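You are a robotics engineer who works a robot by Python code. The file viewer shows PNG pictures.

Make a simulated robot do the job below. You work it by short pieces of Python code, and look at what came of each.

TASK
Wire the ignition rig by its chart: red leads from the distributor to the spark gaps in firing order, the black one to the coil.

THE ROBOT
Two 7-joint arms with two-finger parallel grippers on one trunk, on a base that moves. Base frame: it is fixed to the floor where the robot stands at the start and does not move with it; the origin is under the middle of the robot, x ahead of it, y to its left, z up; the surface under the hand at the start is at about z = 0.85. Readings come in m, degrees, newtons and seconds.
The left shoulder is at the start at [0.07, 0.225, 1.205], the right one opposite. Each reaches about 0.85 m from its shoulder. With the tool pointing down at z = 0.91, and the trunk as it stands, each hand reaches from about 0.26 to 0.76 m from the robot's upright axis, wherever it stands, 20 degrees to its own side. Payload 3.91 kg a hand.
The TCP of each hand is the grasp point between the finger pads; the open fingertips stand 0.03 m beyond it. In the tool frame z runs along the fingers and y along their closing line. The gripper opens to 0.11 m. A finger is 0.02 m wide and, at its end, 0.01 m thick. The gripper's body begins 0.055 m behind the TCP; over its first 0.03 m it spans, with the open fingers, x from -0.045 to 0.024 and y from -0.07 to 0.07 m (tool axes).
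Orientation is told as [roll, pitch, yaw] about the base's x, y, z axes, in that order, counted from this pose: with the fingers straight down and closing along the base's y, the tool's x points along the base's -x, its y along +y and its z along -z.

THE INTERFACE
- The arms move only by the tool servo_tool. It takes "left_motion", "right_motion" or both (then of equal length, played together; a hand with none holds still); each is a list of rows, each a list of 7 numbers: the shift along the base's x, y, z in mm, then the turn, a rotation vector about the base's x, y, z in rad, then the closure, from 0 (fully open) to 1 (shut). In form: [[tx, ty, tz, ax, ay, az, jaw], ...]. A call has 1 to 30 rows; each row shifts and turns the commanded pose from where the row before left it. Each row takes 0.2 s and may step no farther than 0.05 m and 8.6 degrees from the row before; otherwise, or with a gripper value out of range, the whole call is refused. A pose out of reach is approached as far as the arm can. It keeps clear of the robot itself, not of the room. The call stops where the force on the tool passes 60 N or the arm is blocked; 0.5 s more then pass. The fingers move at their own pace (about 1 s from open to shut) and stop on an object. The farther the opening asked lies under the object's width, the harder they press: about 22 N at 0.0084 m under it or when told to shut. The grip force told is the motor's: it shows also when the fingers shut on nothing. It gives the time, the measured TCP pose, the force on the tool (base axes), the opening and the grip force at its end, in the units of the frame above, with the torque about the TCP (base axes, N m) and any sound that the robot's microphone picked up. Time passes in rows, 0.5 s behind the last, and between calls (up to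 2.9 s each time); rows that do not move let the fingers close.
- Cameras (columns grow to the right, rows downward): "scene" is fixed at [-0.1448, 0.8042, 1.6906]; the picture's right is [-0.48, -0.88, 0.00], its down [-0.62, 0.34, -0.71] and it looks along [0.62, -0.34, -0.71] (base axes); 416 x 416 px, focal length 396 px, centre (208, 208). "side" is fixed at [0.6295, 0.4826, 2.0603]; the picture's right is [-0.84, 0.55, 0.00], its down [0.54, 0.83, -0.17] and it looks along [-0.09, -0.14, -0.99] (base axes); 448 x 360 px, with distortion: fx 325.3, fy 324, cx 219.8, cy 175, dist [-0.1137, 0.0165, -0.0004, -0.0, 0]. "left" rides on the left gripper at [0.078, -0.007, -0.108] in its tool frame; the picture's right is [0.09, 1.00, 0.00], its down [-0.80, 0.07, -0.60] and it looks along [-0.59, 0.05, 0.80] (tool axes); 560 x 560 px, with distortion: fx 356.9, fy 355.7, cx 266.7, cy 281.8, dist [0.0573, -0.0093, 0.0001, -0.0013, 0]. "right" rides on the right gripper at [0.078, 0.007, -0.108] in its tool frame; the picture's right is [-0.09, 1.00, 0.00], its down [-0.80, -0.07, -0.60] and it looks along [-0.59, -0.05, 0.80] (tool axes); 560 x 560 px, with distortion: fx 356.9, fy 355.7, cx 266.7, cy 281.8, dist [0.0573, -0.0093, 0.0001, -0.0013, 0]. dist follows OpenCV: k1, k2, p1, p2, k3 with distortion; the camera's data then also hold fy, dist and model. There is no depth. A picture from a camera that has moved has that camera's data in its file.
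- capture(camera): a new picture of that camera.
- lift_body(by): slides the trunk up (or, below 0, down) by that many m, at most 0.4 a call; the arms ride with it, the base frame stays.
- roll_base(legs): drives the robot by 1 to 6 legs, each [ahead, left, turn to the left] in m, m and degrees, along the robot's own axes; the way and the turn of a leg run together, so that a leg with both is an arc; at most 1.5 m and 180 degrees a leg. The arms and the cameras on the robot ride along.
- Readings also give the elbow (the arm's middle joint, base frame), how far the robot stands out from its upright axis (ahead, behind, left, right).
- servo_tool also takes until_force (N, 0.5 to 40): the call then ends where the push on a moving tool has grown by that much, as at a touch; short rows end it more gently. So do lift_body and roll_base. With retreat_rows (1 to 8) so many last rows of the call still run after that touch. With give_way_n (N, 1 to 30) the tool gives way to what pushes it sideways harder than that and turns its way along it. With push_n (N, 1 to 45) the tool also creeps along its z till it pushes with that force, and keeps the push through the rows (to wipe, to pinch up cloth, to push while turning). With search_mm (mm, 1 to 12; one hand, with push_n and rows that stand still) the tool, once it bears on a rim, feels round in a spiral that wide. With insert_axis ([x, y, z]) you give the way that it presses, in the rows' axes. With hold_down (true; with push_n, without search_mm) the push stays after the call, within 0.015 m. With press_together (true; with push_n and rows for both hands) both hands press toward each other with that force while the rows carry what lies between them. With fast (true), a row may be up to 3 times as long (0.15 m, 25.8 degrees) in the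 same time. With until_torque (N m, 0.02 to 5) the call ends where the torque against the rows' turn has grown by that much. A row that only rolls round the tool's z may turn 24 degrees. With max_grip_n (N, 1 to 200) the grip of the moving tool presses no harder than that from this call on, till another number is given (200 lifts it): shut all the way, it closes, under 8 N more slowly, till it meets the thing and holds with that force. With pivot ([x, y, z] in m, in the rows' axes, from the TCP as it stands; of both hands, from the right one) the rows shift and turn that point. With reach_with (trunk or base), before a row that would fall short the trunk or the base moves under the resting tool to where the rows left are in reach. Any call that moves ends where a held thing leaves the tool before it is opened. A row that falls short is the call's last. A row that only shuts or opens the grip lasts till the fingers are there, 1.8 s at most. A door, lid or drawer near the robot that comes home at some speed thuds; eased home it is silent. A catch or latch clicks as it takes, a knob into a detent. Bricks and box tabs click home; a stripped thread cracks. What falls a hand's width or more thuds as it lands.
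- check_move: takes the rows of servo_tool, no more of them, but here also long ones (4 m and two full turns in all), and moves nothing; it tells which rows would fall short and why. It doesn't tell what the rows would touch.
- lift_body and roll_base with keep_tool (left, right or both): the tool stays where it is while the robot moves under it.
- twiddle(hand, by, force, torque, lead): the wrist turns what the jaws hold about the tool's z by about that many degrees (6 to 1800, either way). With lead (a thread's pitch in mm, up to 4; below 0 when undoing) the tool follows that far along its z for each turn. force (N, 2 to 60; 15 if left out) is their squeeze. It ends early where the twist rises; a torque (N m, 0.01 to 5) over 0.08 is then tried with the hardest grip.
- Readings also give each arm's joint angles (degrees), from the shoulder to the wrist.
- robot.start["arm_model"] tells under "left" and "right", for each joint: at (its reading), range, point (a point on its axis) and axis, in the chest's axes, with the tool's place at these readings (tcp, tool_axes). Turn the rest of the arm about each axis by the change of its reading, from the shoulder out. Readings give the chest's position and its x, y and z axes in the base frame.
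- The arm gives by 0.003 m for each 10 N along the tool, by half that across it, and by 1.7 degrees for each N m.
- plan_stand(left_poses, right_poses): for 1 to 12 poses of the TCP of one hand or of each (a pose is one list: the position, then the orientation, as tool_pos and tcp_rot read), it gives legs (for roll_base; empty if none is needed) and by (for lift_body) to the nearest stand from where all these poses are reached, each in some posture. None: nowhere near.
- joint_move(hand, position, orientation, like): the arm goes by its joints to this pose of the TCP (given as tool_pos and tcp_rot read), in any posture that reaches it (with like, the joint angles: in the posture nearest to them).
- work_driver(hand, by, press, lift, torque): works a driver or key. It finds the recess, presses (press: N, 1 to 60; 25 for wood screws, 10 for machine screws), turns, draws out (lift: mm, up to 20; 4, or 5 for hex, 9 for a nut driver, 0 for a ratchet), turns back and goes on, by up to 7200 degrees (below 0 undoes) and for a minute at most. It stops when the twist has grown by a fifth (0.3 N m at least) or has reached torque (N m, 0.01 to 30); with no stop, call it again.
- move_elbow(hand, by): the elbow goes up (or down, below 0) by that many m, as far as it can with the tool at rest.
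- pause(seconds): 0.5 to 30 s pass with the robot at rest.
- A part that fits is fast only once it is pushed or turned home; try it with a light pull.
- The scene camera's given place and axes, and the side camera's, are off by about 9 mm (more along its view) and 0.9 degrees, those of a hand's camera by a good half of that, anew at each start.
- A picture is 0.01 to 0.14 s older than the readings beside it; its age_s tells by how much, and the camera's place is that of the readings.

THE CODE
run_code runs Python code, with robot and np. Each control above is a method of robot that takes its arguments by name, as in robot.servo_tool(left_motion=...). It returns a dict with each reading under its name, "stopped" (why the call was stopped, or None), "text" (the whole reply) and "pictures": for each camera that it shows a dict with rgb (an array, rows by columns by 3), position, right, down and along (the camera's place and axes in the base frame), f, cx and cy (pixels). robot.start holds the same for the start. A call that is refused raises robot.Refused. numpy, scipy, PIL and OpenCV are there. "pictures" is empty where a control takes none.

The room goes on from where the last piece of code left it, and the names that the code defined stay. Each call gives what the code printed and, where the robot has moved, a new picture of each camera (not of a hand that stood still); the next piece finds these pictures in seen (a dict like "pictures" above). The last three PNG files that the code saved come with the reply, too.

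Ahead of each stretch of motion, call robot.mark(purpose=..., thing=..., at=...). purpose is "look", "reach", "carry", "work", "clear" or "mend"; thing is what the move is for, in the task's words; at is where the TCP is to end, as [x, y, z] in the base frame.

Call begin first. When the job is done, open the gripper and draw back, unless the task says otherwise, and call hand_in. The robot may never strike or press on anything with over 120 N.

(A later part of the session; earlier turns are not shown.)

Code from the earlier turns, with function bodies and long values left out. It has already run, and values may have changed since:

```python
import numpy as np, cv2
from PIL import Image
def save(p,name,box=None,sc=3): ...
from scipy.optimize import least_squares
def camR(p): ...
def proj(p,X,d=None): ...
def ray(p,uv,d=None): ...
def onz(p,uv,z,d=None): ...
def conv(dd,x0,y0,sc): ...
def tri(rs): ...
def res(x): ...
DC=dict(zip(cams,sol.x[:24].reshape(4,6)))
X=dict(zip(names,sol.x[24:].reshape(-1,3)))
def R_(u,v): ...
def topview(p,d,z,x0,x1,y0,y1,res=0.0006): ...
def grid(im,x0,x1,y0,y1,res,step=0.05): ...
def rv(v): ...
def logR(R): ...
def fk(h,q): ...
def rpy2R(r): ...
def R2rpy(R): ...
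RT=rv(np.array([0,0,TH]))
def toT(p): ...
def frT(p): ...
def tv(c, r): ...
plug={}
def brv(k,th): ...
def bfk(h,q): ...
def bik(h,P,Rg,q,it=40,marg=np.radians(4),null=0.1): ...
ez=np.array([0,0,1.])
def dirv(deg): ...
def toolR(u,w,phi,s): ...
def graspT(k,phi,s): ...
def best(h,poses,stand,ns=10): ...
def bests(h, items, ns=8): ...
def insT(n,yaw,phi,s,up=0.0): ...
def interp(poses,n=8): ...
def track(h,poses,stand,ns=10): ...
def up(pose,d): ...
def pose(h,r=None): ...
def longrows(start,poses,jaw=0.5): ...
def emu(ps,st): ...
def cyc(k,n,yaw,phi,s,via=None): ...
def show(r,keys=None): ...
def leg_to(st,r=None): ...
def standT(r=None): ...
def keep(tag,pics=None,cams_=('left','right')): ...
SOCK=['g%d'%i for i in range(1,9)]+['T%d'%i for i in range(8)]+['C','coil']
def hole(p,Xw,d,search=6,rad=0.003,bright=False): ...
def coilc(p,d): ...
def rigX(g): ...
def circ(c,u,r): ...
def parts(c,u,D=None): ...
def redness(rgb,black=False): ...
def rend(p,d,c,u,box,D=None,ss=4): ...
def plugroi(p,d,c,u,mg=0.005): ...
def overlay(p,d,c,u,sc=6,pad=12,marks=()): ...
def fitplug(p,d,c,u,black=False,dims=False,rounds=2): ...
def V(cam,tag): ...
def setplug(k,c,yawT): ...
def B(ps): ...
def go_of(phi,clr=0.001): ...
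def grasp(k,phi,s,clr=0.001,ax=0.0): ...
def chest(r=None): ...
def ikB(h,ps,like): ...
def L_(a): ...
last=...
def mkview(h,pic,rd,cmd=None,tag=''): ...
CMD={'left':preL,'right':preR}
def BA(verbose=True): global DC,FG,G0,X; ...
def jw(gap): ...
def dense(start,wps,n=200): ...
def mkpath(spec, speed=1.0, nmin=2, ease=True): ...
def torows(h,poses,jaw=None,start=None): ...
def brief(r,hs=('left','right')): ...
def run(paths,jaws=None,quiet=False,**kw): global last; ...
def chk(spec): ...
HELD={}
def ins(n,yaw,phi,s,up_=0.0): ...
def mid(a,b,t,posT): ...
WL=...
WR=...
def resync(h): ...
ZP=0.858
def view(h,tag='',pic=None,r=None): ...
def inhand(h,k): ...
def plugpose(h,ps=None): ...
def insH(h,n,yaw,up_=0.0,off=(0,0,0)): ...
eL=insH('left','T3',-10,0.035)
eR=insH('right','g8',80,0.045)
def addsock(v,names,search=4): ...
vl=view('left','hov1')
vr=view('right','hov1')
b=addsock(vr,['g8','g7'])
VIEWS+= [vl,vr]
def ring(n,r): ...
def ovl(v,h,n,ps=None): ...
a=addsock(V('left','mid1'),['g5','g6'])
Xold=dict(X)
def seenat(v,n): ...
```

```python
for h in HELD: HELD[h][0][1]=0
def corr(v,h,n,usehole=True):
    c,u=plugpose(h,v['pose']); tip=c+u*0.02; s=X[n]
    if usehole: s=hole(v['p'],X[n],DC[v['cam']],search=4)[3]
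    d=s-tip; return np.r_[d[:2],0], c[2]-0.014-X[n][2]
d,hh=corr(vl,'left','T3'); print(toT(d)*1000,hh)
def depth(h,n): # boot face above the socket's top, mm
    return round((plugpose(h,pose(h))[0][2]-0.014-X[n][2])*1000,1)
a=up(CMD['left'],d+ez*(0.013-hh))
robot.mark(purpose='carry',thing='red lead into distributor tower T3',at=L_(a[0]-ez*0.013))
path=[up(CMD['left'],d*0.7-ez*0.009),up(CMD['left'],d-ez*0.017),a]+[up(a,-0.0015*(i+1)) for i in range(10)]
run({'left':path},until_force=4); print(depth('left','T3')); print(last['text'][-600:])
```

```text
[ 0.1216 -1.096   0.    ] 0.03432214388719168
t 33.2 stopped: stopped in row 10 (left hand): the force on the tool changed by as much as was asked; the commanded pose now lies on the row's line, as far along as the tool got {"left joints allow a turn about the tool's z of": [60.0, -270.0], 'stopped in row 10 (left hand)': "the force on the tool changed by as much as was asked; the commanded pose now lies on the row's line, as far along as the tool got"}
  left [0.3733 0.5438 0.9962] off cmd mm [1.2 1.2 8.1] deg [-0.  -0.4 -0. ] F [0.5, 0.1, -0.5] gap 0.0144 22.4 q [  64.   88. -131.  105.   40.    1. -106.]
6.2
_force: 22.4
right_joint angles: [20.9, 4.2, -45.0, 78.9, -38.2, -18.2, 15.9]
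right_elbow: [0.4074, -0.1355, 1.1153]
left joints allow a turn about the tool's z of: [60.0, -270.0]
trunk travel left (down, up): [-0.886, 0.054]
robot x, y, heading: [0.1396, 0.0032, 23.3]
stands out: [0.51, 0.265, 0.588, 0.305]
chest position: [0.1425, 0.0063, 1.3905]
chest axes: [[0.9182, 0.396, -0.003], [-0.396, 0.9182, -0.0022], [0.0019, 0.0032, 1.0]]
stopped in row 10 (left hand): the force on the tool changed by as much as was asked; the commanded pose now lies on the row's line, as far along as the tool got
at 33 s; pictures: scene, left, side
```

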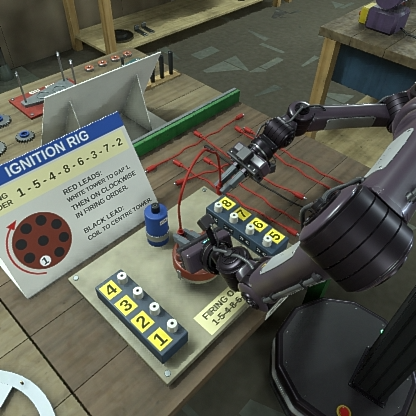

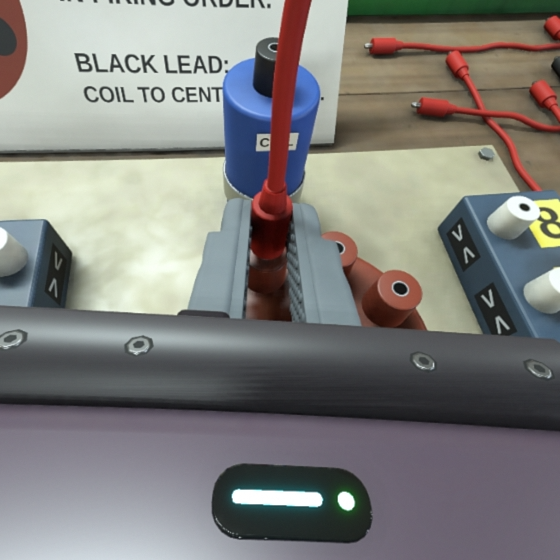

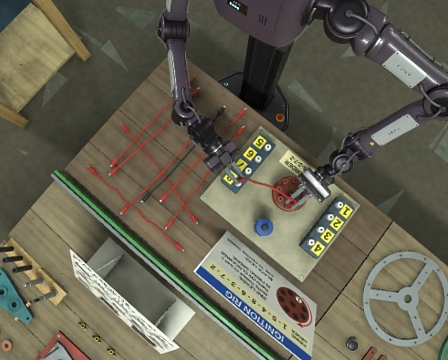

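```python
def cap(h):
    r=robot.capture(camera=h); return r['pictures'][h]
vr=view('right',pic=cap('right')); vl=view('left')
Image.fromarray(np.hstack([ovl(vl,'left','T3',pose('left')),ovl(vr,'left','T3',pose('left'))])).save('b.png')
save(vr['p'],'a.png',(320,160,420,260),8)
print(seenat(vl,'g8'),seenat(vl,'T4') , seenat(vl,'T5'))
```

```text
[-2.9  2.6  0. ] [-2.3  0.1  0. ] [-1.8  1.   0. ]
at 33 s; pictures: b.png, a.png
```

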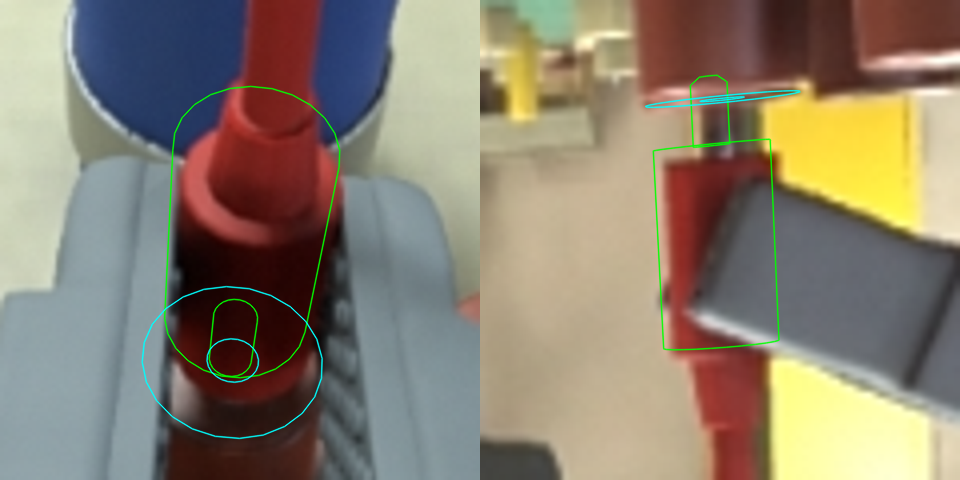

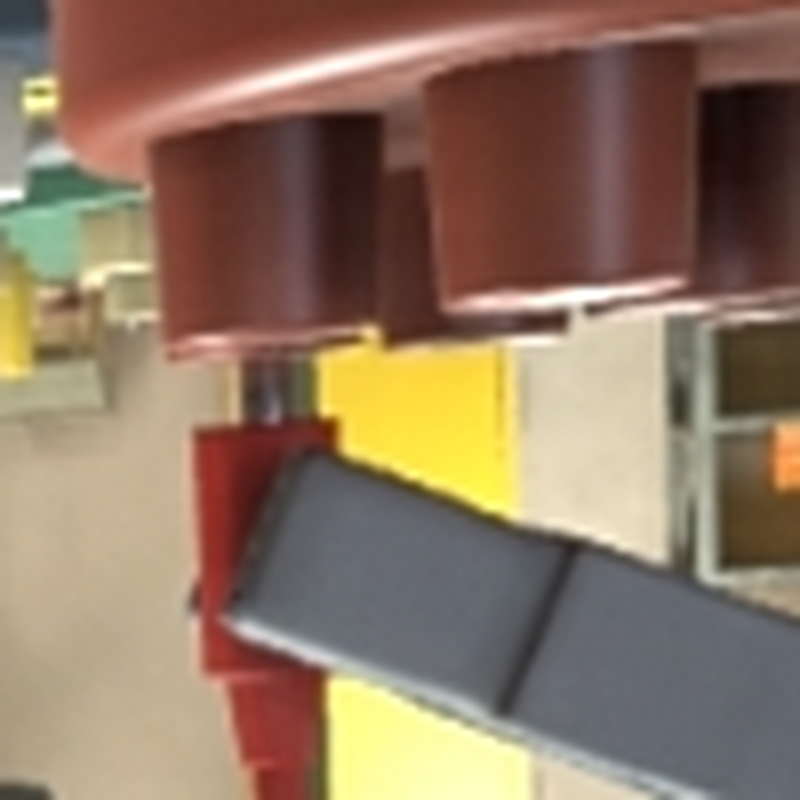

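```python
def sync(h):
    CMD[h]=pose(h)
def press(h,n,f=15,s=3):
    global last
    last=robot.servo_tool(**{h+'_motion':[[0,0,0,0,0,0,1.0]]*3},push_n=f,search_mm=s,insert_axis=[0,0,-1])
    brief(last,[h]); print('depth',depth(h,n)); sync(h)
sync('left')
robot.mark(purpose='work',thing='press the plug home in tower T3',at=L_(CMD['left'][0]-ez*0.008))
press('left','T3')
```

```text
t 36.7 stopped: stopped in row 3 (left hand): it sank and bears again, or is held from two sides; the commanded pose is now the measured one {'left_mean force': [0.15, -0.09, 7.99], 'right_mean force': [0.05, -0.08, -0.07], "left joints allow a turn about the tool's z of": [70.0, -270.0], 'the left tool went since the first touch': [-0.0012, 0.0003, -0.0069], 'heard': 'snap', 'stopped in row 3 (left hand)': 'it sank and bears again, or is held from two sides; the commanded pose is now the measured one'}
  left [0.372  0.5436 0.9872] off cmd mm [-1.3 -0.2 -9. ] deg [-0.1 -2.2 -0. ] F [-0.5, -1.3, 2.3] gap 0.0144 21.7 q [  60.   85. -132.  101.   47.    2. -105.]
depth -1.8
at 37 s; pictures: scene, left, side
```

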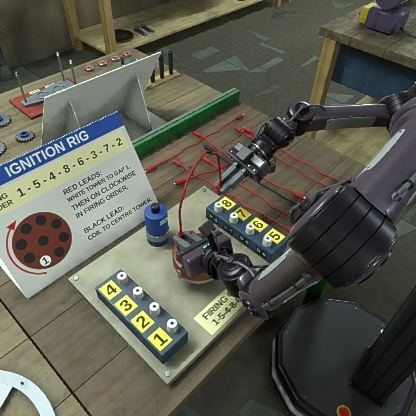

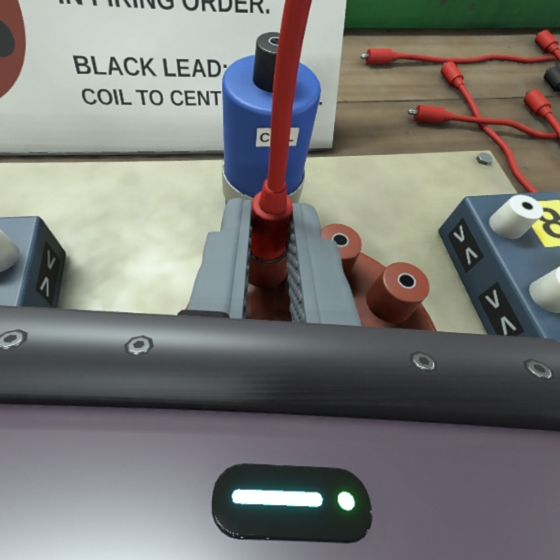

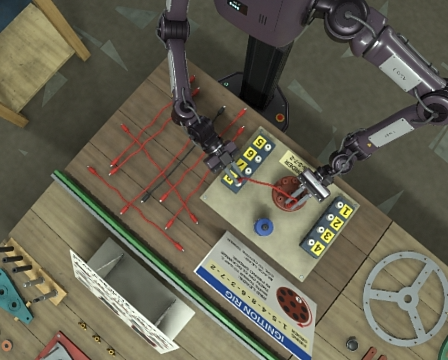

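```python
save(cap('right'),'a.png',(320,160,420,260),6)
def pull(h,n,mm=2.0):
    # a light pull: up by a little, read the force at rest
    global last
    z0=pose(h)[0][2]; p=up(CMD[h],mm/1000)
    run({h:[p,p,p]},quiet=True)
    print(h,'pull: rose mm',round((pose(h)[0][2]-z0)*1000,1),'F',last[h+'_wrist_force'],last.get(h+'_mean force'),'heard',last.get('heard'),last['stopped'],'depth',depth(h,n))
robot.mark(purpose='work',thing='light pull on the plug in tower T3',at=L_(CMD['left'][0]+ez*0.002))
pull('left','T3',1.8)
save(cap('right'),'b.png',(320,160,420,260),6)
```

```text
left pull: rose mm 0.0 F [0.2, -1.2, -1.4] [0.8, -1.25, -1.32] heard None None depth -1.8
at 37 s; pictures: scene, side, a.png, b.png
```

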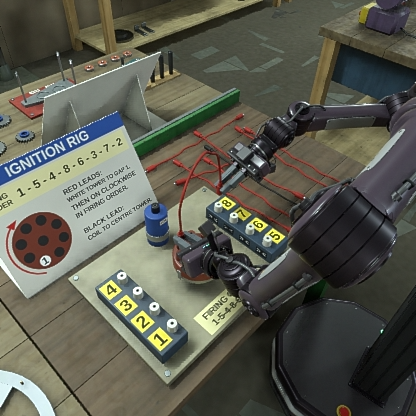

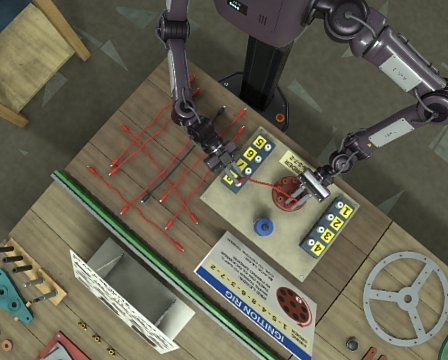

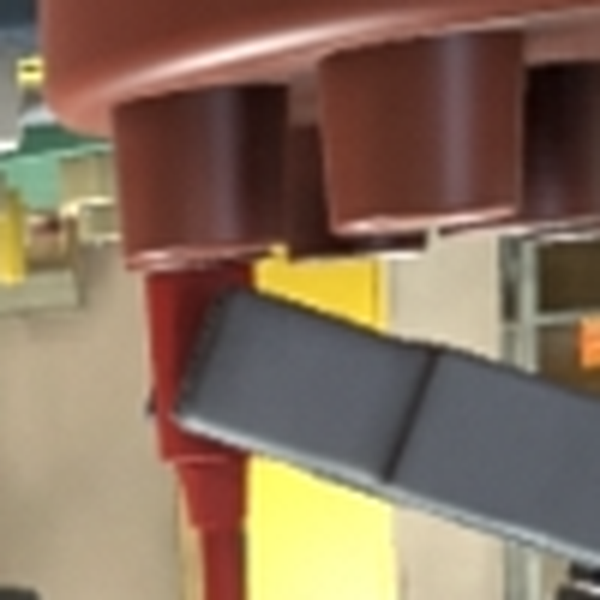

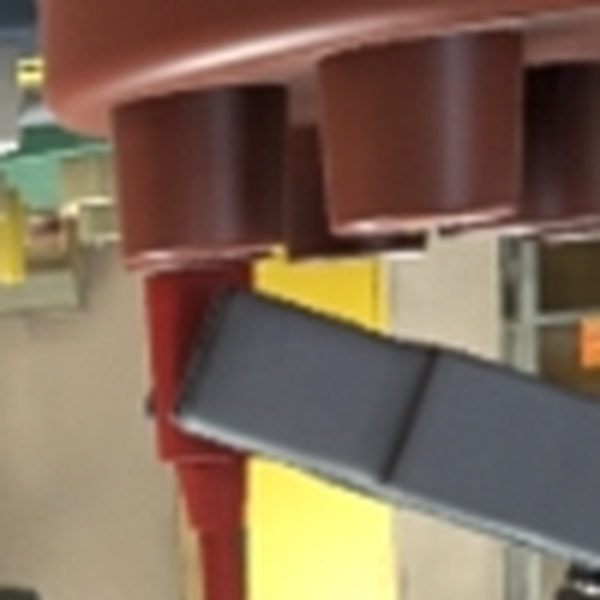

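```python
vr=V('right','hov1')
def corrR(v,h,n,yaw):
    # lateral error from the picture, the error along the view from the map
    d1,hh=corr(v,h,n,True); d0,_=corr(v,h,n,False); w=frT(dirv(yaw)); l=np.cross(ez,w)
    return l*(d1@l)+w*(d0@w),hh
d,hh=corrR(vr,'right','g8',80); print(toT(d)*1000,hh)
def lower(h,d,hh,to=0.0115):
    a=up(CMD[h],d+ez*(to-hh)); n=max(3,int(np.ceil((hh-to)/0.011))); T=np.arange(1,n+1)/n; c0=CMD[h]
    path=[up(c0,d*min(1,t*1.6)+ez*(to-hh)*(1-(1-t)**1.6)) for t in T]
    run({h:path},quiet=True); print(h,'lowered: depth',last['stopped'],last[h+'_wrist_force'])
robot.mark(purpose='carry',thing='red lead into spark gap 8',at=L_(CMD['right'][0]+d-ez*hh))
lower('right',d,hh)
robot.mark(purpose='work',thing='press the plug home in spark gap 8',at=L_(CMD['right'][0]-ez*0.0115))
press('right','g8')
if last.get('heard'): pull('right','g8',2.5)
```

```text
[ 1.804  -1.2647  0.    ] 0.0441432964760512
right lowered: depth None [0.1, 0.2, -0.1]
t 41.7 stopped: stopped in row 3 (right hand): it sank and bears again, or is held from two sides; the commanded pose is now the measured one {'left_mean force': [0.47, -1.29, -4.74], 'right_mean force': [-1.18, -1.61, 7.24], "right joints allow a turn about the tool's z of": [60.0, -260.0], 'the right tool went since the first touch': [0.0007, -0.0011, -0.0075], 'heard': 'snap', 'stopped in row 3 (right hand)': 'it sank and bears again, or is held from two sides; the commanded pose is now the measured one'}
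  right [0.4936 0.3632 0.9566] off cmd mm [ -1.5  -0.4 -11.8] deg [2.6 0.2 1.6] F [-0.5, -1.3, 0.5] gap 0.0148 22.1 q [ 21.   3. -46.  69. -37.  -8.  10.]
depth 0.8
right pull: rose mm 0.1 F [-1.8, 0.1, -5.5] [-0.36, -0.47, -3.8] heard None None depth 0.9
at 42 s; pictures: scene, right, side
```

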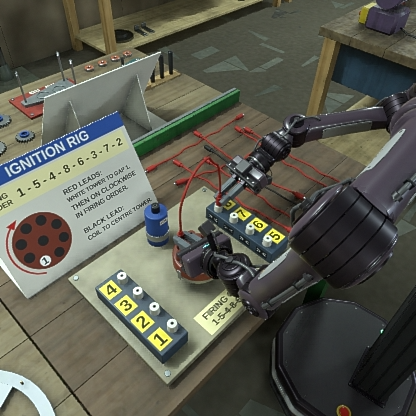

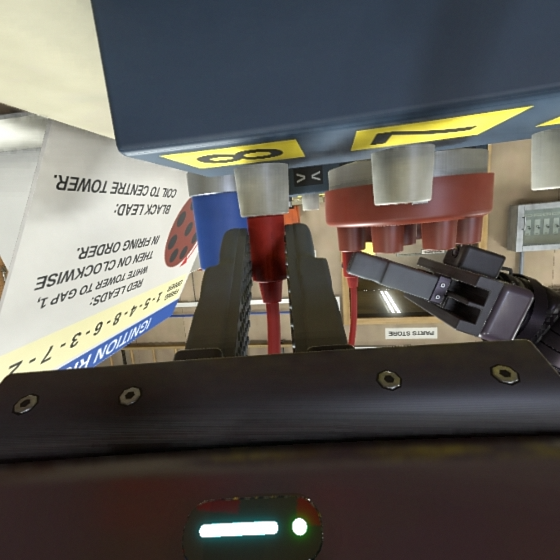

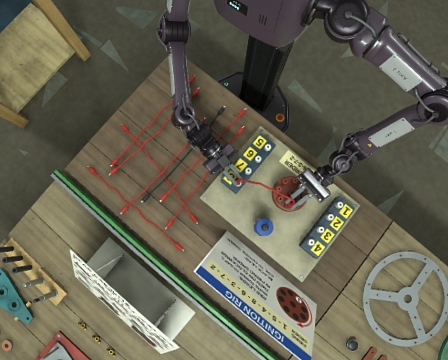

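```python
LC=0.40
def arch(n0,n1,N=40):
    a=X[n0]+ez*0.037; b=X[n1]+ez*0.037; d=b-a; sp=np.hypot(*d[:2]); e=np.r_[d[:2]/sp,0]; s=(np.arange(N)+0.5)/N
    def sh(x):
        th=np.pi/2-np.pi*s+x[0]*np.sin(2*np.pi*s)+x[1]*np.sin(np.pi*s); return np.cumsum(np.c_[np.cos(th),np.sin(th)],0)*LC/N
    o=least_squares(lambda x: sh(x)[-1]-[sp,d[2]],[0,0]); c=sh(o.x)
    pts=a+np.outer(c[:,0],e)+np.outer(c[:,1],ez)
    return np.r_[[X[n0]+ez*z for z in (0.007,0.017,0.027,0.037)],pts,[X[n1]+ez*z for z in (0.027,0.017,0.007)]]
def hermite(h0,h1,N=40):
    (c0,u0),(c1,u1)=h0,h1; a=c0-u0*0.023; b=c1-u1*0.023; t=np.linspace(0,1,N)[:,None]
    def cv(m): return (2*t**3-3*t**2+1)*a+(t**3-2*t**2+t)*(-u0*m)+(-2*t**3+3*t**2)*b+(t**3-t**2)*(u1*m)
    lo,hi=0.05,2.0
    for i in range(14):
        m=(lo+hi)/2
        if np.linalg.norm(np.diff(cv(m),axis=0),axis=1).sum()>LC: hi=m
        else: lo=m
    return cv(m),np.linalg.norm(a-b)
def boxd(q,lo,hi):
    d=np.maximum(np.array(lo)-q,q-np.array(hi)); return np.linalg.norm(np.maximum(d,0),axis=1)+np.minimum(d.max(1),0)
def handd(ps,pts,gap=0.03,part=False):
    q=(pts-ps[0])@ps[1]; g=gap/2; qa=q.copy(); qa[:,1]=np.abs(qa[:,1])
    D=[boxd(qa,(-0.01,g,0.012),(0.01,g+0.01,0.03)),boxd(qa,(-0.011,g,-0.055),(0.011,g+0.017,0.012)),boxd(q,(-0.045,-0.07,-0.10),(0.024,0.07,-0.055)),boxd(q,(0.024,-0.03,-0.14),(0.10,0.03,-0.085))]
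    D.append(np.linalg.norm(q-np.c_[np.zeros((len(q),2)),np.clip(q[:,2],-0.21,-0.12)],axis=1)-0.048)
    D=np.array(D)
    return D.min(1) if part else D.min()
def rigpts():
    P=[]
    for n in SOCK: P+=list(X[n]+circ(np.zeros(3),ez,0.0105)[::4])+[X[n]]
    P+=list(X['C']-ez*0.02+circ(np.zeros(3),ez,0.062))+list(X['coil']-ez*0.02+circ(np.zeros(3),ez,0.028)[::2])
    for a in np.arange(0.385,0.62,0.015):
        for b in (0.165,0.2,0.24,0.53,0.57,0.605): P.append(frT([a,b,0.909]))
    for b in np.arange(0.295,0.68,0.02):
        for t in np.linspace(0,1,12): P.append(frT([0.738+0.152*t,b,0.85+0.262*t]))
    for b in np.arange(-0.32,0.3,0.02): P.append(frT([0.96,b,0.925]))
    return np.array(P)
RIG=rigpts(); DONE=[('T3','g8')]
def archpts(skip=()): return np.vstack([arch(*d) for d in DONE if d not in skip])
def report(paths,gap=0.03,carry=False,step=2):
    A=archpts(); n=len(next(iter(paths.values())))
    for h,pp in paths.items():
        print(h,'arch',[int(handd(p,A,gap)*1000-4) for p in pp[::-1][::step][::-1]])
        print(h,'rig ',[int(handd(p,RIG,gap)*1000) for p in pp[::-1][::step][::-1]])
    if carry:
        o=[];sp=[]
        for i in range(n)[::-1][::step][::-1]:
            c,s=hermite(plugpose('left',paths['left'][i]),plugpose('right',paths['right'][i])); o.append(int(np.linalg.norm(c[:,None]-A[None],axis=2).min()*1000-7)); sp.append(int(s*1000))
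        print('cable',o,'\nspan ',sp)
def back(h,d,dz=0.0,ps=None):
    ps=ps or CMD[h]; return (ps[0]-ps[1][:,2]*d+ez*dz,ps[1])
def chkp(paths):
    # check a dense path with at most 30 rows
    n=len(next(iter(paths.values()))); idx=np.unique(np.round(np.linspace(0,n-1,min(n,28))).astype(int))
    return chk({h:[p[i] for i in idx] for h,p in paths.items()})
gL=grasp('Bn',65,1); gR=grasp('Bf',62,-1)
pL=up(gL,0.05); pR=up(gR,0.05)
WL=[back('left',0.05,0.005),mid(pL,CMD['left'],0.7,(0.44,0.28,1.06)),mid(pL,CMD['left'],0.3,(0.43,0.09,1.03)),pL]
WR=[back('right',0.05,0.005),mid(pR,CMD['right'],0.7,(0.63,0.07,1.01)),mid(pR,CMD['right'],0.3,(0.74,-0.06,1.0)),pR]
paths=mkpath({'left':WL,'right':WR},speed=0.85); print(len(paths['left'])); report(paths,0.028)
print(chk({'left':WL+[gL],'right':WR+[gR]}))
im=seen['scene']['rgb'].copy(); im=cv2.resize(im,None,fx=3,fy=3,interpolation=cv2.INTER_CUBIC)
for u,v in proj(seen['scene'],arch('T3','g8'),DC['scene'])*3: cv2.circle(im,(int(u),int(v)),1,(0,255,0),-1)
Image.fromarray(im[350:900,400:950]).save('a.png')
```

```text
24
left arch [35, 43, 73, 104, 98, 94, 102, 133, 181, 225, 275, 305]
left rig  [25, 51, 61, 75, 97, 88, 92, 105, 139, 181, 216, 241]
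right arch [32, 71, 94, 124, 165, 207, 231, 259, 288, 311, 335, 349]
right rig  [47, 71, 87, 106, 133, 170, 209, 198, 167, 141, 118, 109]
left hand would fall short: row 3, 5 (row 3: joint 2, 4 at its end (1 is at the shoulder); short by 0.161 m and 31.0 degrees; the last pose is in reach with the trunk moved by -0.3 m; with reach_with the robot looks for a place from which the rows are in reach)
at 42 s; pictures: scene, side, a.png
```

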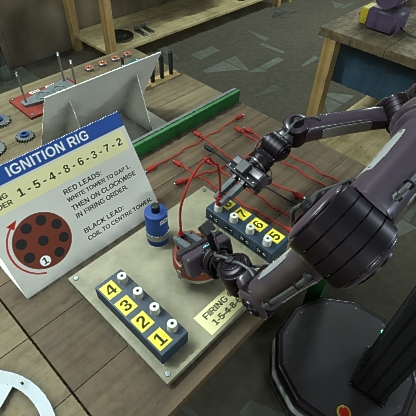

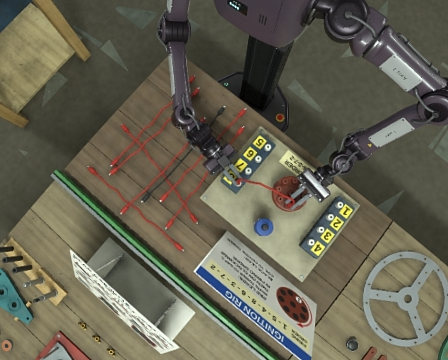

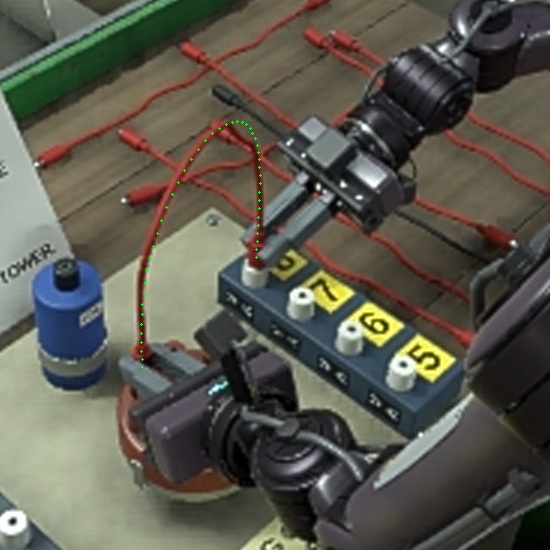

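```python
def Tp(ps): return (toT(ps[0]),RT.T@ps[1])
st0=standT(); print(st0)
zs=[1.2,1.24,1.28,1.32,1.36,1.39]
for da,db,dh in [(0,0,0),(0.0,0,-5),(0.03,0.02,-3)]:
  print(da,db,dh)
  for h,k,ph,s in [('left','Bn',65,1),('left','Bn',70,1),('right','Bf',62,-1),('left','Dn',65,1),('right','Df',55,-1),('left','Kn',65,1),('right','Kf',62,-1),('left','En',65,1),('right','Ef',62,-1)]:
    print('  ',h,k,ph,np.round(bests(h,[(Tp(grasp(k,ph,s)),(st0[0]+da+0.004,st0[1]+db,st0[2]+dh,z)) for z in zs],16)[0]))
```

```text
(np.float64(0.1339226127840051), np.float64(-0.039181931870511874), np.float64(5.677950048688981), 1.3904)
0 0 0
   left Bn 65 [10.  9.  8.  7.  6.  5.]
   left Bn 70 [ 10.   9.   9.   8. -10.   7.]
   right Bf 62 [36. 38. 42. 42. 43. 40.]
   left Dn 65 [20. 19. 17. 16. 15. 15.]
   right Df 55 [ 25.  22.  17. -12. -31. -47.]
   left Kn 65 [22. 20. 19. 18. 17. 16.]
   right Kf 62 [25. 27. 25. 23. 18.  5.]
   left En 65 [19. 18. 18. 17. 16. 16.]
   right Ef 62 [22. 23. 23. 21. 18. 13.]
0.0 0 -5
   left Bn 65 [16. 15. 14. 13. 12. 11.]
   left Bn 70 [16. 15. 15. 14. 14. 13.]
   right Bf 62 [33. 35. 38. 39. 35. 29.]
   left Dn 65 [20. 19. 18. 17. 16. 16.]
   right Df 55 [ 13.   5. -16. -32. -54. -71.]
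   left Kn 65 [21. 20. 19. 19. 18. 17.]
   right Kf 62 [ 19.  18.  16.  12.  -5. -22.]
   left En 65 [16. 17. 17. 17. 16. 17.]
   right Ef 62 [ 15.  16.  15.  12.   7. -11.]
0.03 0.02 -3
   left Bn 65 [10.  9.  9.  8.  7.  7.]
   left Bn 70 [10.  9.  9.  9.  9.  8.]
   right Bf 62 [29. 31. 41. 45. 46. 44.]
   left Dn 65 [21. 20. 19. 17. 16. 16.]
   right Df 55 [ 29.  27.  24.  19. -10. -27.]
   left Kn 65 [22. 21. 20. 19. 18. 18.]
   right Kf 62 [25. 28. 28. 27. 23. 19.]
   left En 65 [14. 19. 18. 18. 17. 17.]
   right Ef 62 [21. 24. 25. 24. 22. 19.]
at 42 s; pictures: none, as the robot has not moved
```

```python
def tst(h,W,speed=0.85):
    p=mkpath({h:W},speed=speed); t=chkp(p); return len(p[h]),t[:170]
pL=up(gL,0.10)
for v1,v2 in [((0.7,(0.44,0.28,1.06)),(0.3,(0.43,0.09,1.03))),((0.75,(0.47,0.29,1.05)),(0.35,(0.45,0.12,1.03))),((0.8,(0.48,0.28,1.03)),(0.45,(0.47,0.10,1.01))),((0.55,(0.44,0.30,1.03)),(0.2,(0.43,0.12,1.0))),((0.85,(0.49,0.25,1.04)),(0.55,(0.5,0.06,1.02)))]:
    W=[back('left',0.04,0.005),mid(pL,CMD['left'],*v1),mid(pL,CMD['left'],*v2),pL]
    print(v1,v2,tst('left',W))
```

```text
(0.7, (0.44, 0.28, 1.06)) (0.3, (0.43, 0.09, 1.03)) (20, 'left hand would fall short: row 7, 8, 9, 10, 11 (row 7: joint 4 at its end (1 is at the shoulder); short by 0.011 m and 2.0 degrees; the last pose is in reach with the tr')
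(0.75, (0.47, 0.29, 1.05)) (0.35, (0.45, 0.12, 1.03)) (20, 'left hand would fall short: row 16, 17, 18, 19, 20 (row 16: the arm would meet the other arm; short by 0.022 m and 3.0 degrees; the last pose is in reach with the trunk m')
(0.8, (0.48, 0.28, 1.03)) (0.45, (0.47, 0.1, 1.01)) (19, 'left hand would fall short: row 15, 16, 17, 18, 19 (row 15: the arm would meet the other arm; short by 0.028 m and 5.0 degrees; the last pose is in reach with the trunk m')
(0.55, (0.44, 0.3, 1.03)) (0.2, (0.43, 0.12, 1.0)) (22, 'left hand would fall short: row 17, 18, 19, 20, 21, 22 (row 17: the arm would meet the other arm; short by 0.024 m and 2.0 degrees; the last pose is in reach with the tru')
(0.85, (0.49, 0.25, 1.04)) (0.55, (0.5, 0.06, 1.02)) (21, 'left hand would fall short: row 14, 15, 16, 17, 18, 19, 20, 21 (row 14: the arm would meet the other arm; short by 0.005 m and 1.0 degrees; the last pose is in reach with')
at 42 s; pictures: scene, side
```

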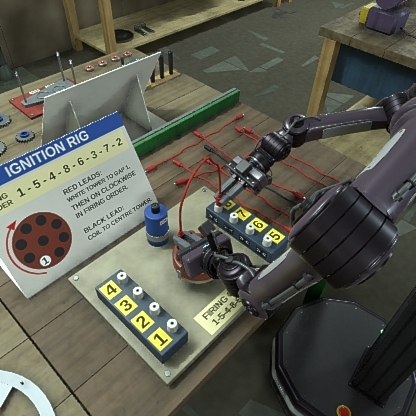

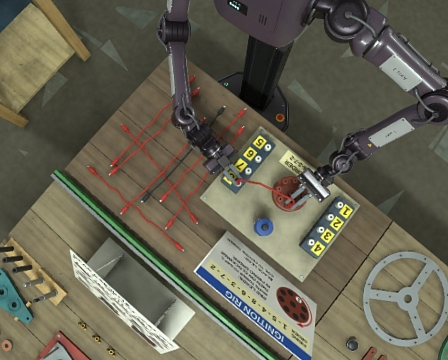

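```python
def emuB(ps,dh=0,dz=0,dab=(0,0)):
    # pose as it would be for the robot if base and trunk had moved by that much
    o=np.r_[last['robot x, y, heading'][:2],0]; Rz=rv(ez*np.radians(-dh)); return (o+Rz@(ps[0]-o-frT([*dab,0]))-ez*dz,Rz@ps[1])
def tst2(WL,WR,speed=0.85):
    p=mkpath({'left':WL,'right':WR},speed=speed); t=chkp(p); return len(p['left']),t[:330]
for phL,dh,dz in [(65,0,0),(70,0,0),(70,0,-0.08),(65,-5,0),(68,-5,0)]:
    gL=emuB(grasp('Bn',phL,1),dh,dz); gR=emuB(grasp('Bf',62,-1),dh,dz); pL=up(gL,0.06); pR=up(gR,0.06)
    WL=[back('left',0.04,0.005),mid(pL,CMD['left'],0.75,(0.47,0.29,1.05)),mid(pL,CMD['left'],0.35,(0.45,0.12,1.03)),pL,gL]
    WR=[back('right',0.05,0.005),mid(pR,CMD['right'],0.6,(0.66,0.04,1.01)),mid(pR,CMD['right'],0.25,(0.77,-0.09,1.0)),pR,gR]
    print(phL,dh,dz,tst2(WL,WR))
```

```text
65 0 0 (27, "left hand would fall short: row 27 (row 27: the arm would meet the robot's body; short by 0.013 m and 0.0 degrees; the last pose is in reach with the trunk moved by -0.3 m; with reach_with the robot looks for a place from which the rows are in reach)")
70 0 0 (27, 'every row is in reach')
70 0 -0.08 (27, 'every row is in reach')
65 -5 0 (27, 'every row is in reach')
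68 -5 0 (27, 'every row is in reach')
at 42 s; pictures: scene, side
```

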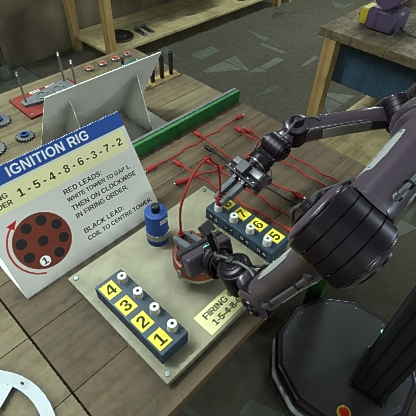

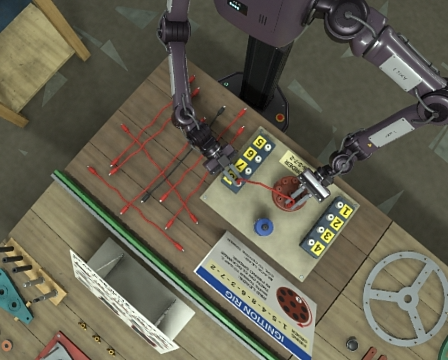

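```python
def grasp(k,phi,s,clr=0.001,ax=0.0,dyaw=0.0,lat=0.0):
    c,u=plug[k]; l=np.cross(ez,u); R=toolR(rv(ez*np.radians(dyaw))@u,-ez,phi,s); return c+u*ax+l*lat-go_of(phi,clr)*R[:,2],R
for phL,dy in [(67,0),(68,0),(65,6),(65,-6),(67,5)]:
    gL=grasp('Bn',phL,1,dyaw=dy,ax=-0.001); gR=grasp('Bf',62,-1); pL=up(gL,0.06); pR=up(gR,0.06)
    WL=[back('left',0.04,0.005),mid(pL,CMD['left'],0.75,(0.47,0.29,1.05)),mid(pL,CMD['left'],0.35,(0.45,0.12,1.03)),pL,up(gL,-0.003)]
    WR=[back('right',0.05,0.005),mid(pR,CMD['right'],0.6,(0.66,0.04,1.01)),mid(pR,CMD['right'],0.25,(0.77,-0.09,1.0)),pR,gR]
    print(phL,dy,tst2(WL,WR))
for ph in (65,68,70):
    for y in (-5,5,15):
        print(ph,y,np.round(handd(ins('T4',y,ph,1),RIG,0.015,True)*1000),np.round(handd(ins('T4',y,ph,1),archpts(),0.026,True)*1000-4))
```

```text
67 0 (27, 'every row is in reach')
68 0 (27, 'every row is in reach')
65 6 (27, 'every row is in reach')
65 -6 (27, "left hand would fall short: row 25, 26, 27 (row 25: the arm would meet the robot's body; short by 0.011 m and 0.0 degrees; the last pose is in reach with the trunk moved by -0.3 m; with reach_with the robot looks for a place from which the rows are in reach)")
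67 5 (27, 'every row is in reach')
65 -5 [ 4. 11.  8. 83. 39.] [ 7.  4. 58. 63. 83.]
65 5 [ 4. 11.  8. 83. 38.] [ 7.  9. 64. 64. 89.]
65 15 [ 5. 11.  8. 83. 42.] [ 7. 15. 69. 63. 93.]
68 -5 [ 4. 10.  3. 78. 34.] [ 7.  4. 61. 69. 86.]
68 5 [ 5. 10.  3. 78. 33.] [ 7. 10. 66. 70. 91.]
68 15 [ 5.  9.  3. 78. 38.] [ 7. 15. 72. 70. 96.]
70 -5 [ 4.  9. -0. 75. 31.] [ 7.  5. 62. 73. 87.]
70 5 [ 5.  9.  0. 75. 30.] [ 7. 10. 68. 74. 93.]
70 15 [ 5.  9.  1. 75. 35.] [ 7. 15. 73. 74. 98.]
at 42 s; pictures: scene, side
```

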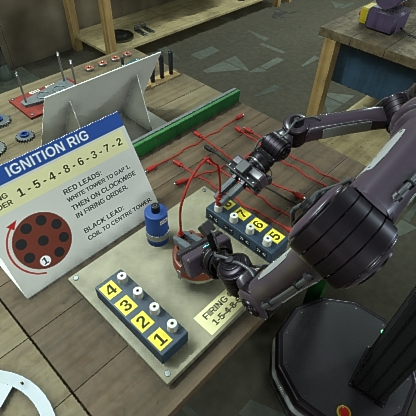

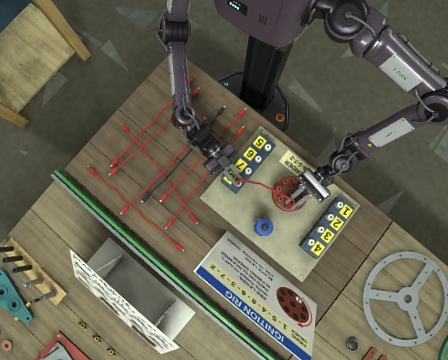

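```python
gL=grasp('Bn',66,1,dyaw=3,ax=-0.001); gR=grasp('Bf',65,-1); pL=up(gL,0.06); pR=up(gR,0.05)
WL=[back('left',0.04,0.005),mid(pL,CMD['left'],0.75,(0.47,0.29,1.05)),mid(pL,CMD['left'],0.35,(0.45,0.12,1.03)),pL]
WR=[back('right',0.05,0.005),mid(pR,CMD['right'],0.6,(0.66,0.04,1.01)),mid(pR,CMD['right'],0.25,(0.77,-0.09,1.0)),pR]
t=tst2(WL+[up(gL,-0.002)],WR+[gR]); print(t)
paths=mkpath({'left':WL,'right':WR},speed=0.85); report(paths,0.028)
def release(gaps,what):
    robot.mark(purpose='clear',thing=what,at=L_(CMD[list(gaps)[0]][0]))
    run({h:[CMD[h]] for h in gaps},{h:jw(g) for h,g in gaps.items()},quiet=True); print('released',[last[h+'_finger_gap'] for h in gaps],last.get('heard'))
if 'every row' in t[1]:
    release({'left':0.026,'right':0.026},'first red lead')
    robot.mark(purpose='reach',thing='both plugs of the second red lead',at=L_(pL[0]))
    n=len(paths['left']); run(paths,{'left':np.where(np.arange(n)<n//2,jw(0.026),jw(0.032)),'right':jw(0.026)})
```

```text
(27, 'every row is in reach')
left arch [10, 26, 30, 50, 77, 75, 69, 78, 115, 168, 218, 272, 304]
left rig  [10, 37, 48, 54, 56, 72, 81, 79, 97, 132, 178, 215, 242]
right arch [11, 63, 91, 118, 152, 199, 240, 272, 301, 322, 336, 347, 352]
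right rig  [19, 65, 83, 102, 123, 163, 210, 192, 163, 140, 122, 110, 108]
released [0.0256, 0.0261] None
t 50.3 stopped: None {"left joints allow a turn about the tool's z of": [100.0, -180.0], "right joints allow a turn about the tool's z of": [240.0, -150.0]}
  left [ 0.4353 -0.0072  0.942 ] off cmd mm [ 1.5 -0.6 -0.6] deg [-0.   0.1  0. ] F [-0.9, -0.8, -0.1] gap 0.0318 0.1 q [  73.  -14. -112.   72.  -70.   14.   -5.]
  right [0.8427 0.0861 0.9306] off cmd mm [ 1.5 -0.5 -1.9] deg [-0.1  0.3  0. ] F [0.1, 0.3, -0.9] gap 0.0261 0.1 q [ 64.  22. -84.  48. -48. -28. -63.]
at 50 s; pictures: scene, right, left, side
```

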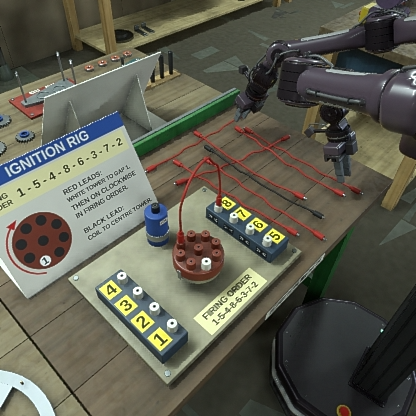

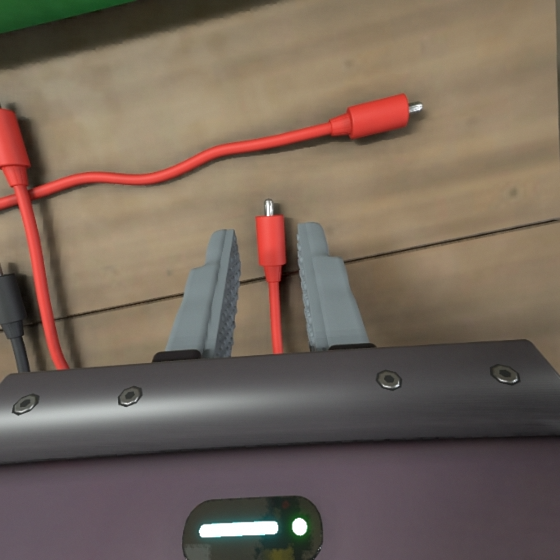

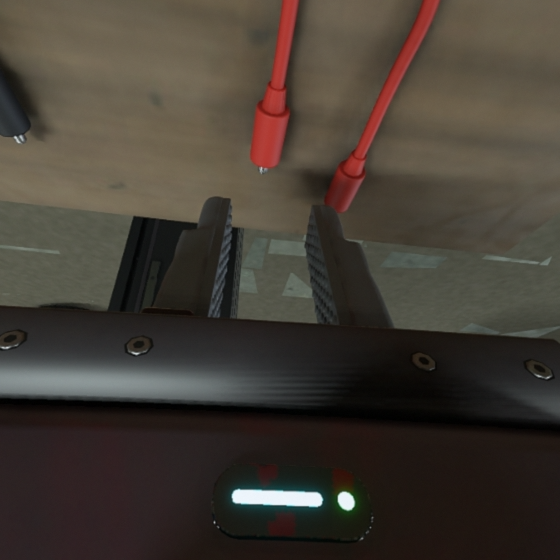

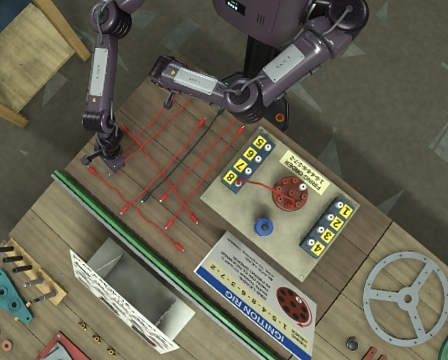

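```python
def settle(h,tag=''):
    v=view(h,tag); CMD[h]=v['pose']; return v
def refit(v,k,z=None):
    h=v['cam']; c,u=plug[k]; c2,u2,f,D=fitplug(v['p'],DC[h],np.r_[c[:2],z or ZP],u,black=k[0]=='K',rounds=3)
    print(k,toT(c2),'shift',np.round(toT(c2-c)*1000,1),'yaw',round(np.degrees(np.arctan2(*toT(u2)[1::-1])),1),'was',round(np.degrees(np.arctan2(*toT(u)[1::-1])),1),round(f,4)); plug[k]=(c2,u2)
    return overlay(v['p'],DC[h],c2,u2,pad=25)
vl=settle('left','preB'); vr=settle('right','preB')
plug['Hr']=(np.r_[plug['Hr'][0][:2],ZP],plug['Hr'][1])
Image.fromarray(np.hstack([refit(vl,'Bn'),refit(vr,'Bf'),refit(vr,'Hr')])).save('a.png')
c,u=plug['Bf']; l=np.cross(ez,u); print([(round((plug['Af'][0]+plug['Af'][1]*t-c)@u,4),round((plug['Af'][0]+plug['Af'][1]*t-c)@l,4)) for t in (0,0.014,0.0235)])
```

```text
Bn [ 0.3985 -0.1369  0.858 ] shift [-0.9  1.3  0.2] yaw 179.0 was 179.8 0.0091
Bf [ 0.8386 -0.1739  0.858 ] shift [-0.8 -0.3  0.2] yaw -7.6 was -7.3 0.0248
Hr [ 0.8904 -0.2411  0.858 ] shift [-1.6 -2.2  0. ] yaw -90.2 was -93.8 0.0063
[(np.float64(-0.0238), np.float64(-0.0241)), (np.float64(-0.0099), np.float64(-0.0223)), (np.float64(-0.0005), np.float64(-0.0211))]
at 50 s; pictures: a.png
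```

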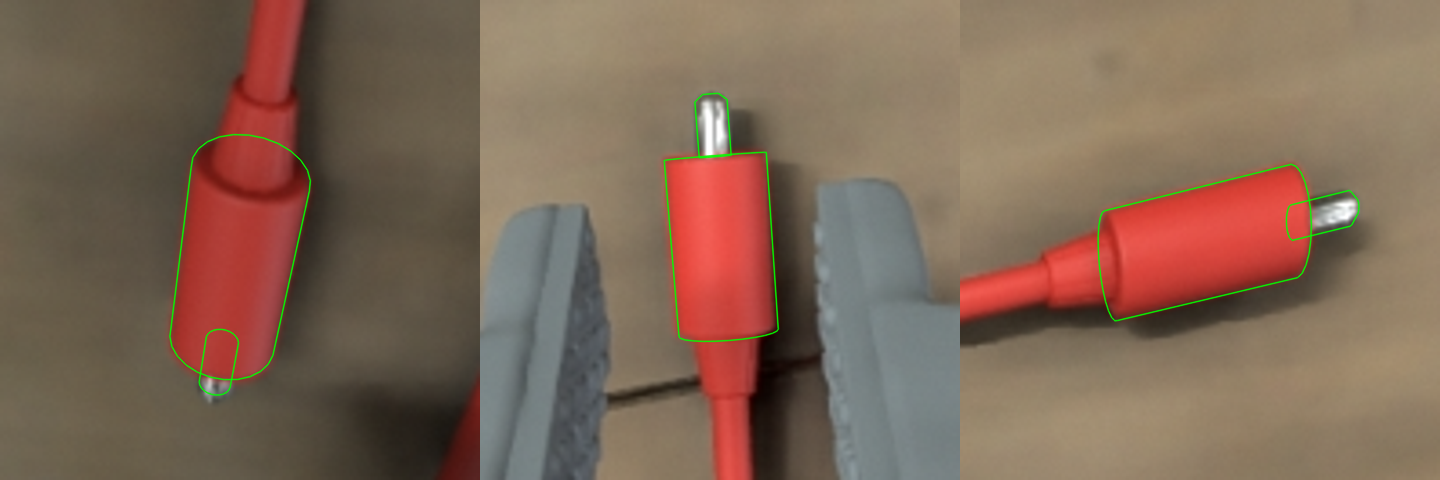

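```python
gL=grasp('Bn',66,1,dyaw=3,ax=-0.001,clr=0.0012); gR=grasp('Bf',65,-1,lat=0.0035,ax=0.0,clr=0.0012)
u=plug['Bf'][1]
paths=mkpath({'left':[up(gL,0.018),up(gL,0.005),gL],'right':[up(gR,u*0.006+ez*0.018),up(gR,u*0.005+ez*0.004),gR]},speed=0.2)
robot.mark(purpose='reach',thing='both plugs of the second red lead',at=L_(gL[0]))
run(paths,until_force=7)
```

```text
t 53.3 stopped: None {"left joints allow a turn about the tool's z of": [30.0, -200.0], "right joints allow a turn about the tool's z of": [210.0, -150.0]}
  left [ 0.4327 -0.006   0.8832] off cmd mm [ 0.  -0.2  0.2] deg [ 0.1  0.3 -0.2] F [-0.4, 0.3, -0.1] gap 0.0318 0.1 q [  67.  -18. -119.   62.  -66.   14.  -11.]
  right [0.842  0.0901 0.8813] off cmd mm [ 2.2  0.5 -1.6] deg [-0.3 -0.  -0.1] F [2.4, 1.1, 2.0] gap 0.0255 0.0 q [ 61.  15. -86.  36. -41. -25. -67.]
at 53 s; pictures: scene, right, left, side
```

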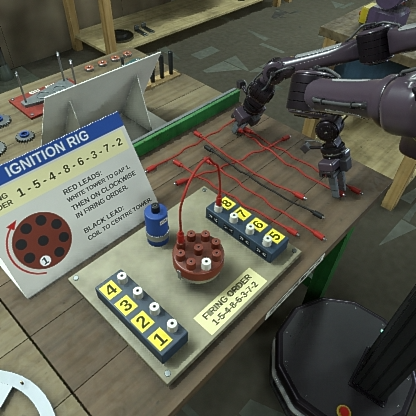

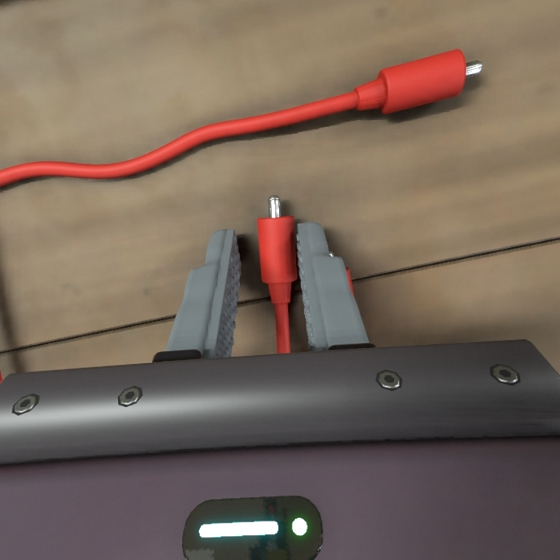

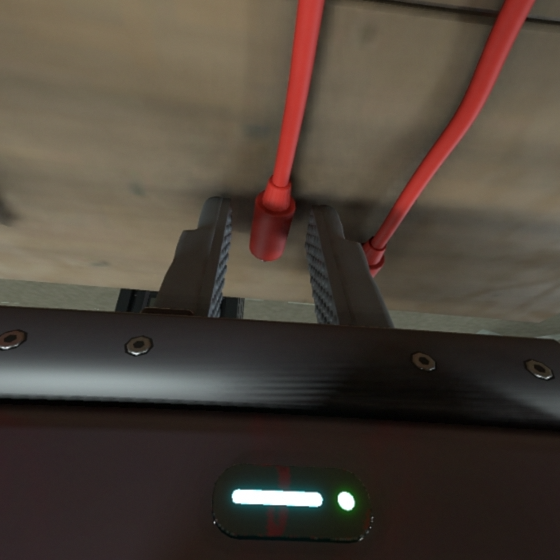

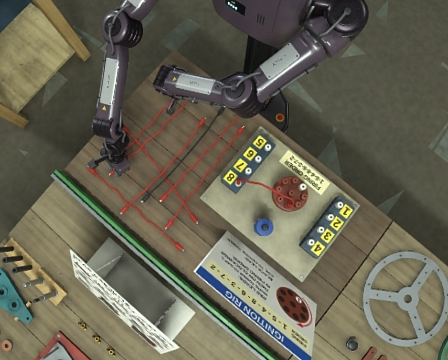

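```python
run({'left':[up(CMD['left'],-0.0003)],'right':[up(CMD['right'],0.0006)]},{'left':1.0,'right':1.0})
```

```text
t 54.0 stopped: None {"left joints allow a turn about the tool's z of": [30.0, -200.0], "right joints allow a turn about the tool's z of": [210.0, -150.0]}
  left [ 0.4322 -0.0058  0.8836] off cmd mm [-0.5 -0.   0.9] deg [-0.2  0.  -0.2] F [-0.3, -0.1, -0.8] gap 0.0145 22.1 q [  67.  -18. -119.   62.  -66.   13.  -11.]
  right [0.8409 0.0896 0.883 ] off cmd mm [ 1.1  0.  -0.5] deg [-0.2  0.1  0.1] F [0.3, 0.5, -0.1] gap 0.015 22.1 q [ 61.  16. -86.  37. -41. -25. -67.]
at 54 s; pictures: scene, right, left, side
```

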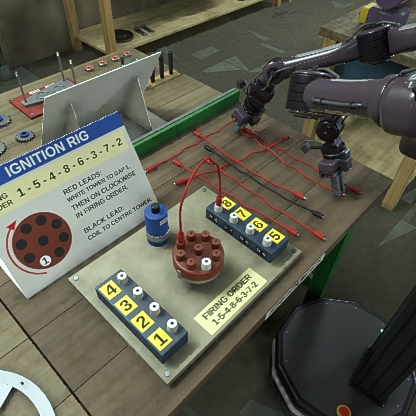

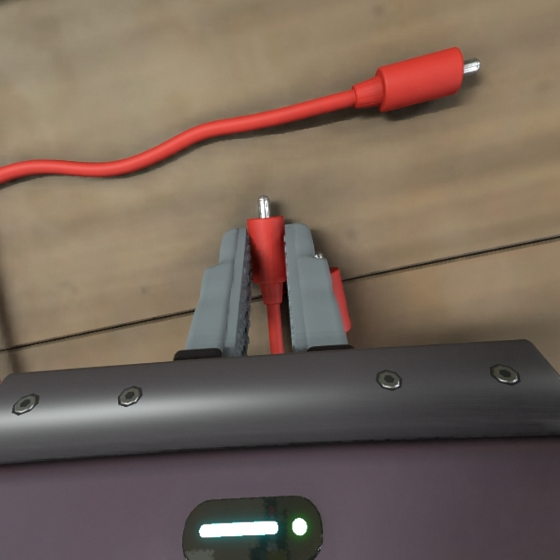

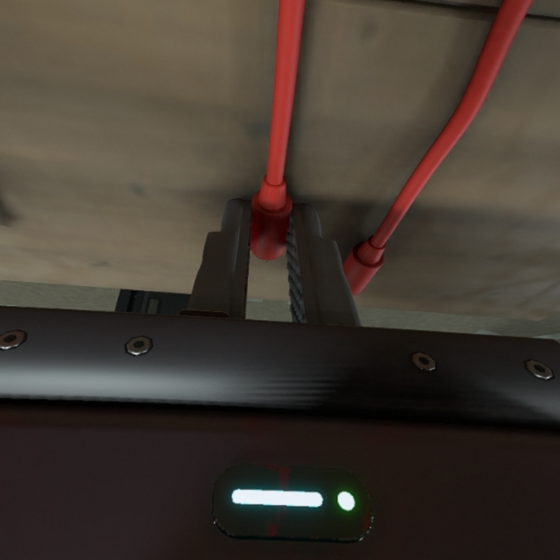

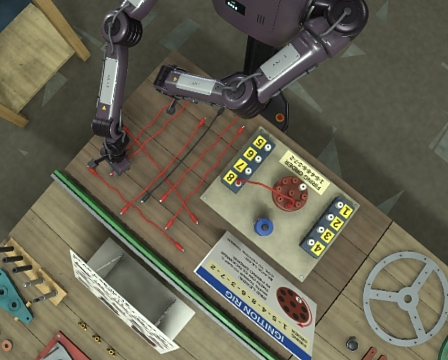

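```python
def inhand(h,k):
    v=settle(h); c,u=plug[k]; p,R=v['pose']; y=R[:,1]; c=c-y*((c-p)@y); u=u-y*(u@y); u[2]=0; u/=np.linalg.norm(u)
    c,u,f,D=fitplug(v['p'],DC[h],np.r_[c[:2],ZP],u,black=k[0]=='K',rounds=2)
    ct=(c-p)@R; ut=u@R; print(h,'in hand',ct,ut,round(f,4)); ut[1]=0; ct[1]=0; ut/=np.linalg.norm(ut); HELD[h]=[ct,ut]
    return overlay(v['p'],DC[h],c,u,pad=25)
Image.fromarray(np.hstack([inhand('left','Bn'),inhand('right','Bf')])).save('a.png')
gL,gR=CMD['left'],CMD['right']
eL=insH('left','T4',3,0.03); eR=insH('right','g6',75,0.045)
WL=[up(gL,frT([0.008,0.005,0.06])),mid(gL,eL,0.35,(0.44,0.10,1.03)),mid(gL,eL,0.8,(0.46,0.29,1.05)),eL]
WR=[up(gR,frT([-0.015,0.003,0.06])),mid(gR,eR,0.35,(0.72,-0.04,1.02)),mid(gR,eR,0.8,(0.56,0.10,1.03)),eR]
print(tst2(WL+[insH('left','T4',3)],WR+[insH('right','g6',75)]))
paths=mkpath({'left':WL,'right':WR},speed=0.8); report(paths,0.016,True)
```

```text
left in hand [-0.0001 -0.0002  0.0281] [-0.9128  0.0121  0.4081] 0.0162
right in hand [-0.001  -0.0004  0.0274] [ 0.9071 -0.0071  0.4209] 0.0249
(25, 'left hand would fall short: row 16 (row 16: joint 4 at its end (1 is at the shoulder); short by 0.01 m and 2.0 degrees; another posture of the arm reaches the last pose; with reach_with the robot looks for a place from which the rows are in reach)')
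left arch [302, 287, 241, 196, 148, 112, 94, 92, 97, 101, 73, 30, 11]
left rig  [232, 233, 203, 165, 122, 98, 86, 83, 87, 70, 55, 42, 34]
right arch [347, 332, 308, 284, 262, 238, 214, 176, 139, 102, 69, 70, 87]
right rig  [120, 132, 159, 183, 207, 220, 184, 154, 132, 110, 90, 57, 47]
cable [347, 326, 267, 209, 155, 109, 77, 60, 53, 49, 40, 19, 7] 
span  [390, 361, 332, 309, 288, 264, 241, 222, 204, 185, 166, 157, 162]
at 54 s; pictures: scene, side, a.png
```

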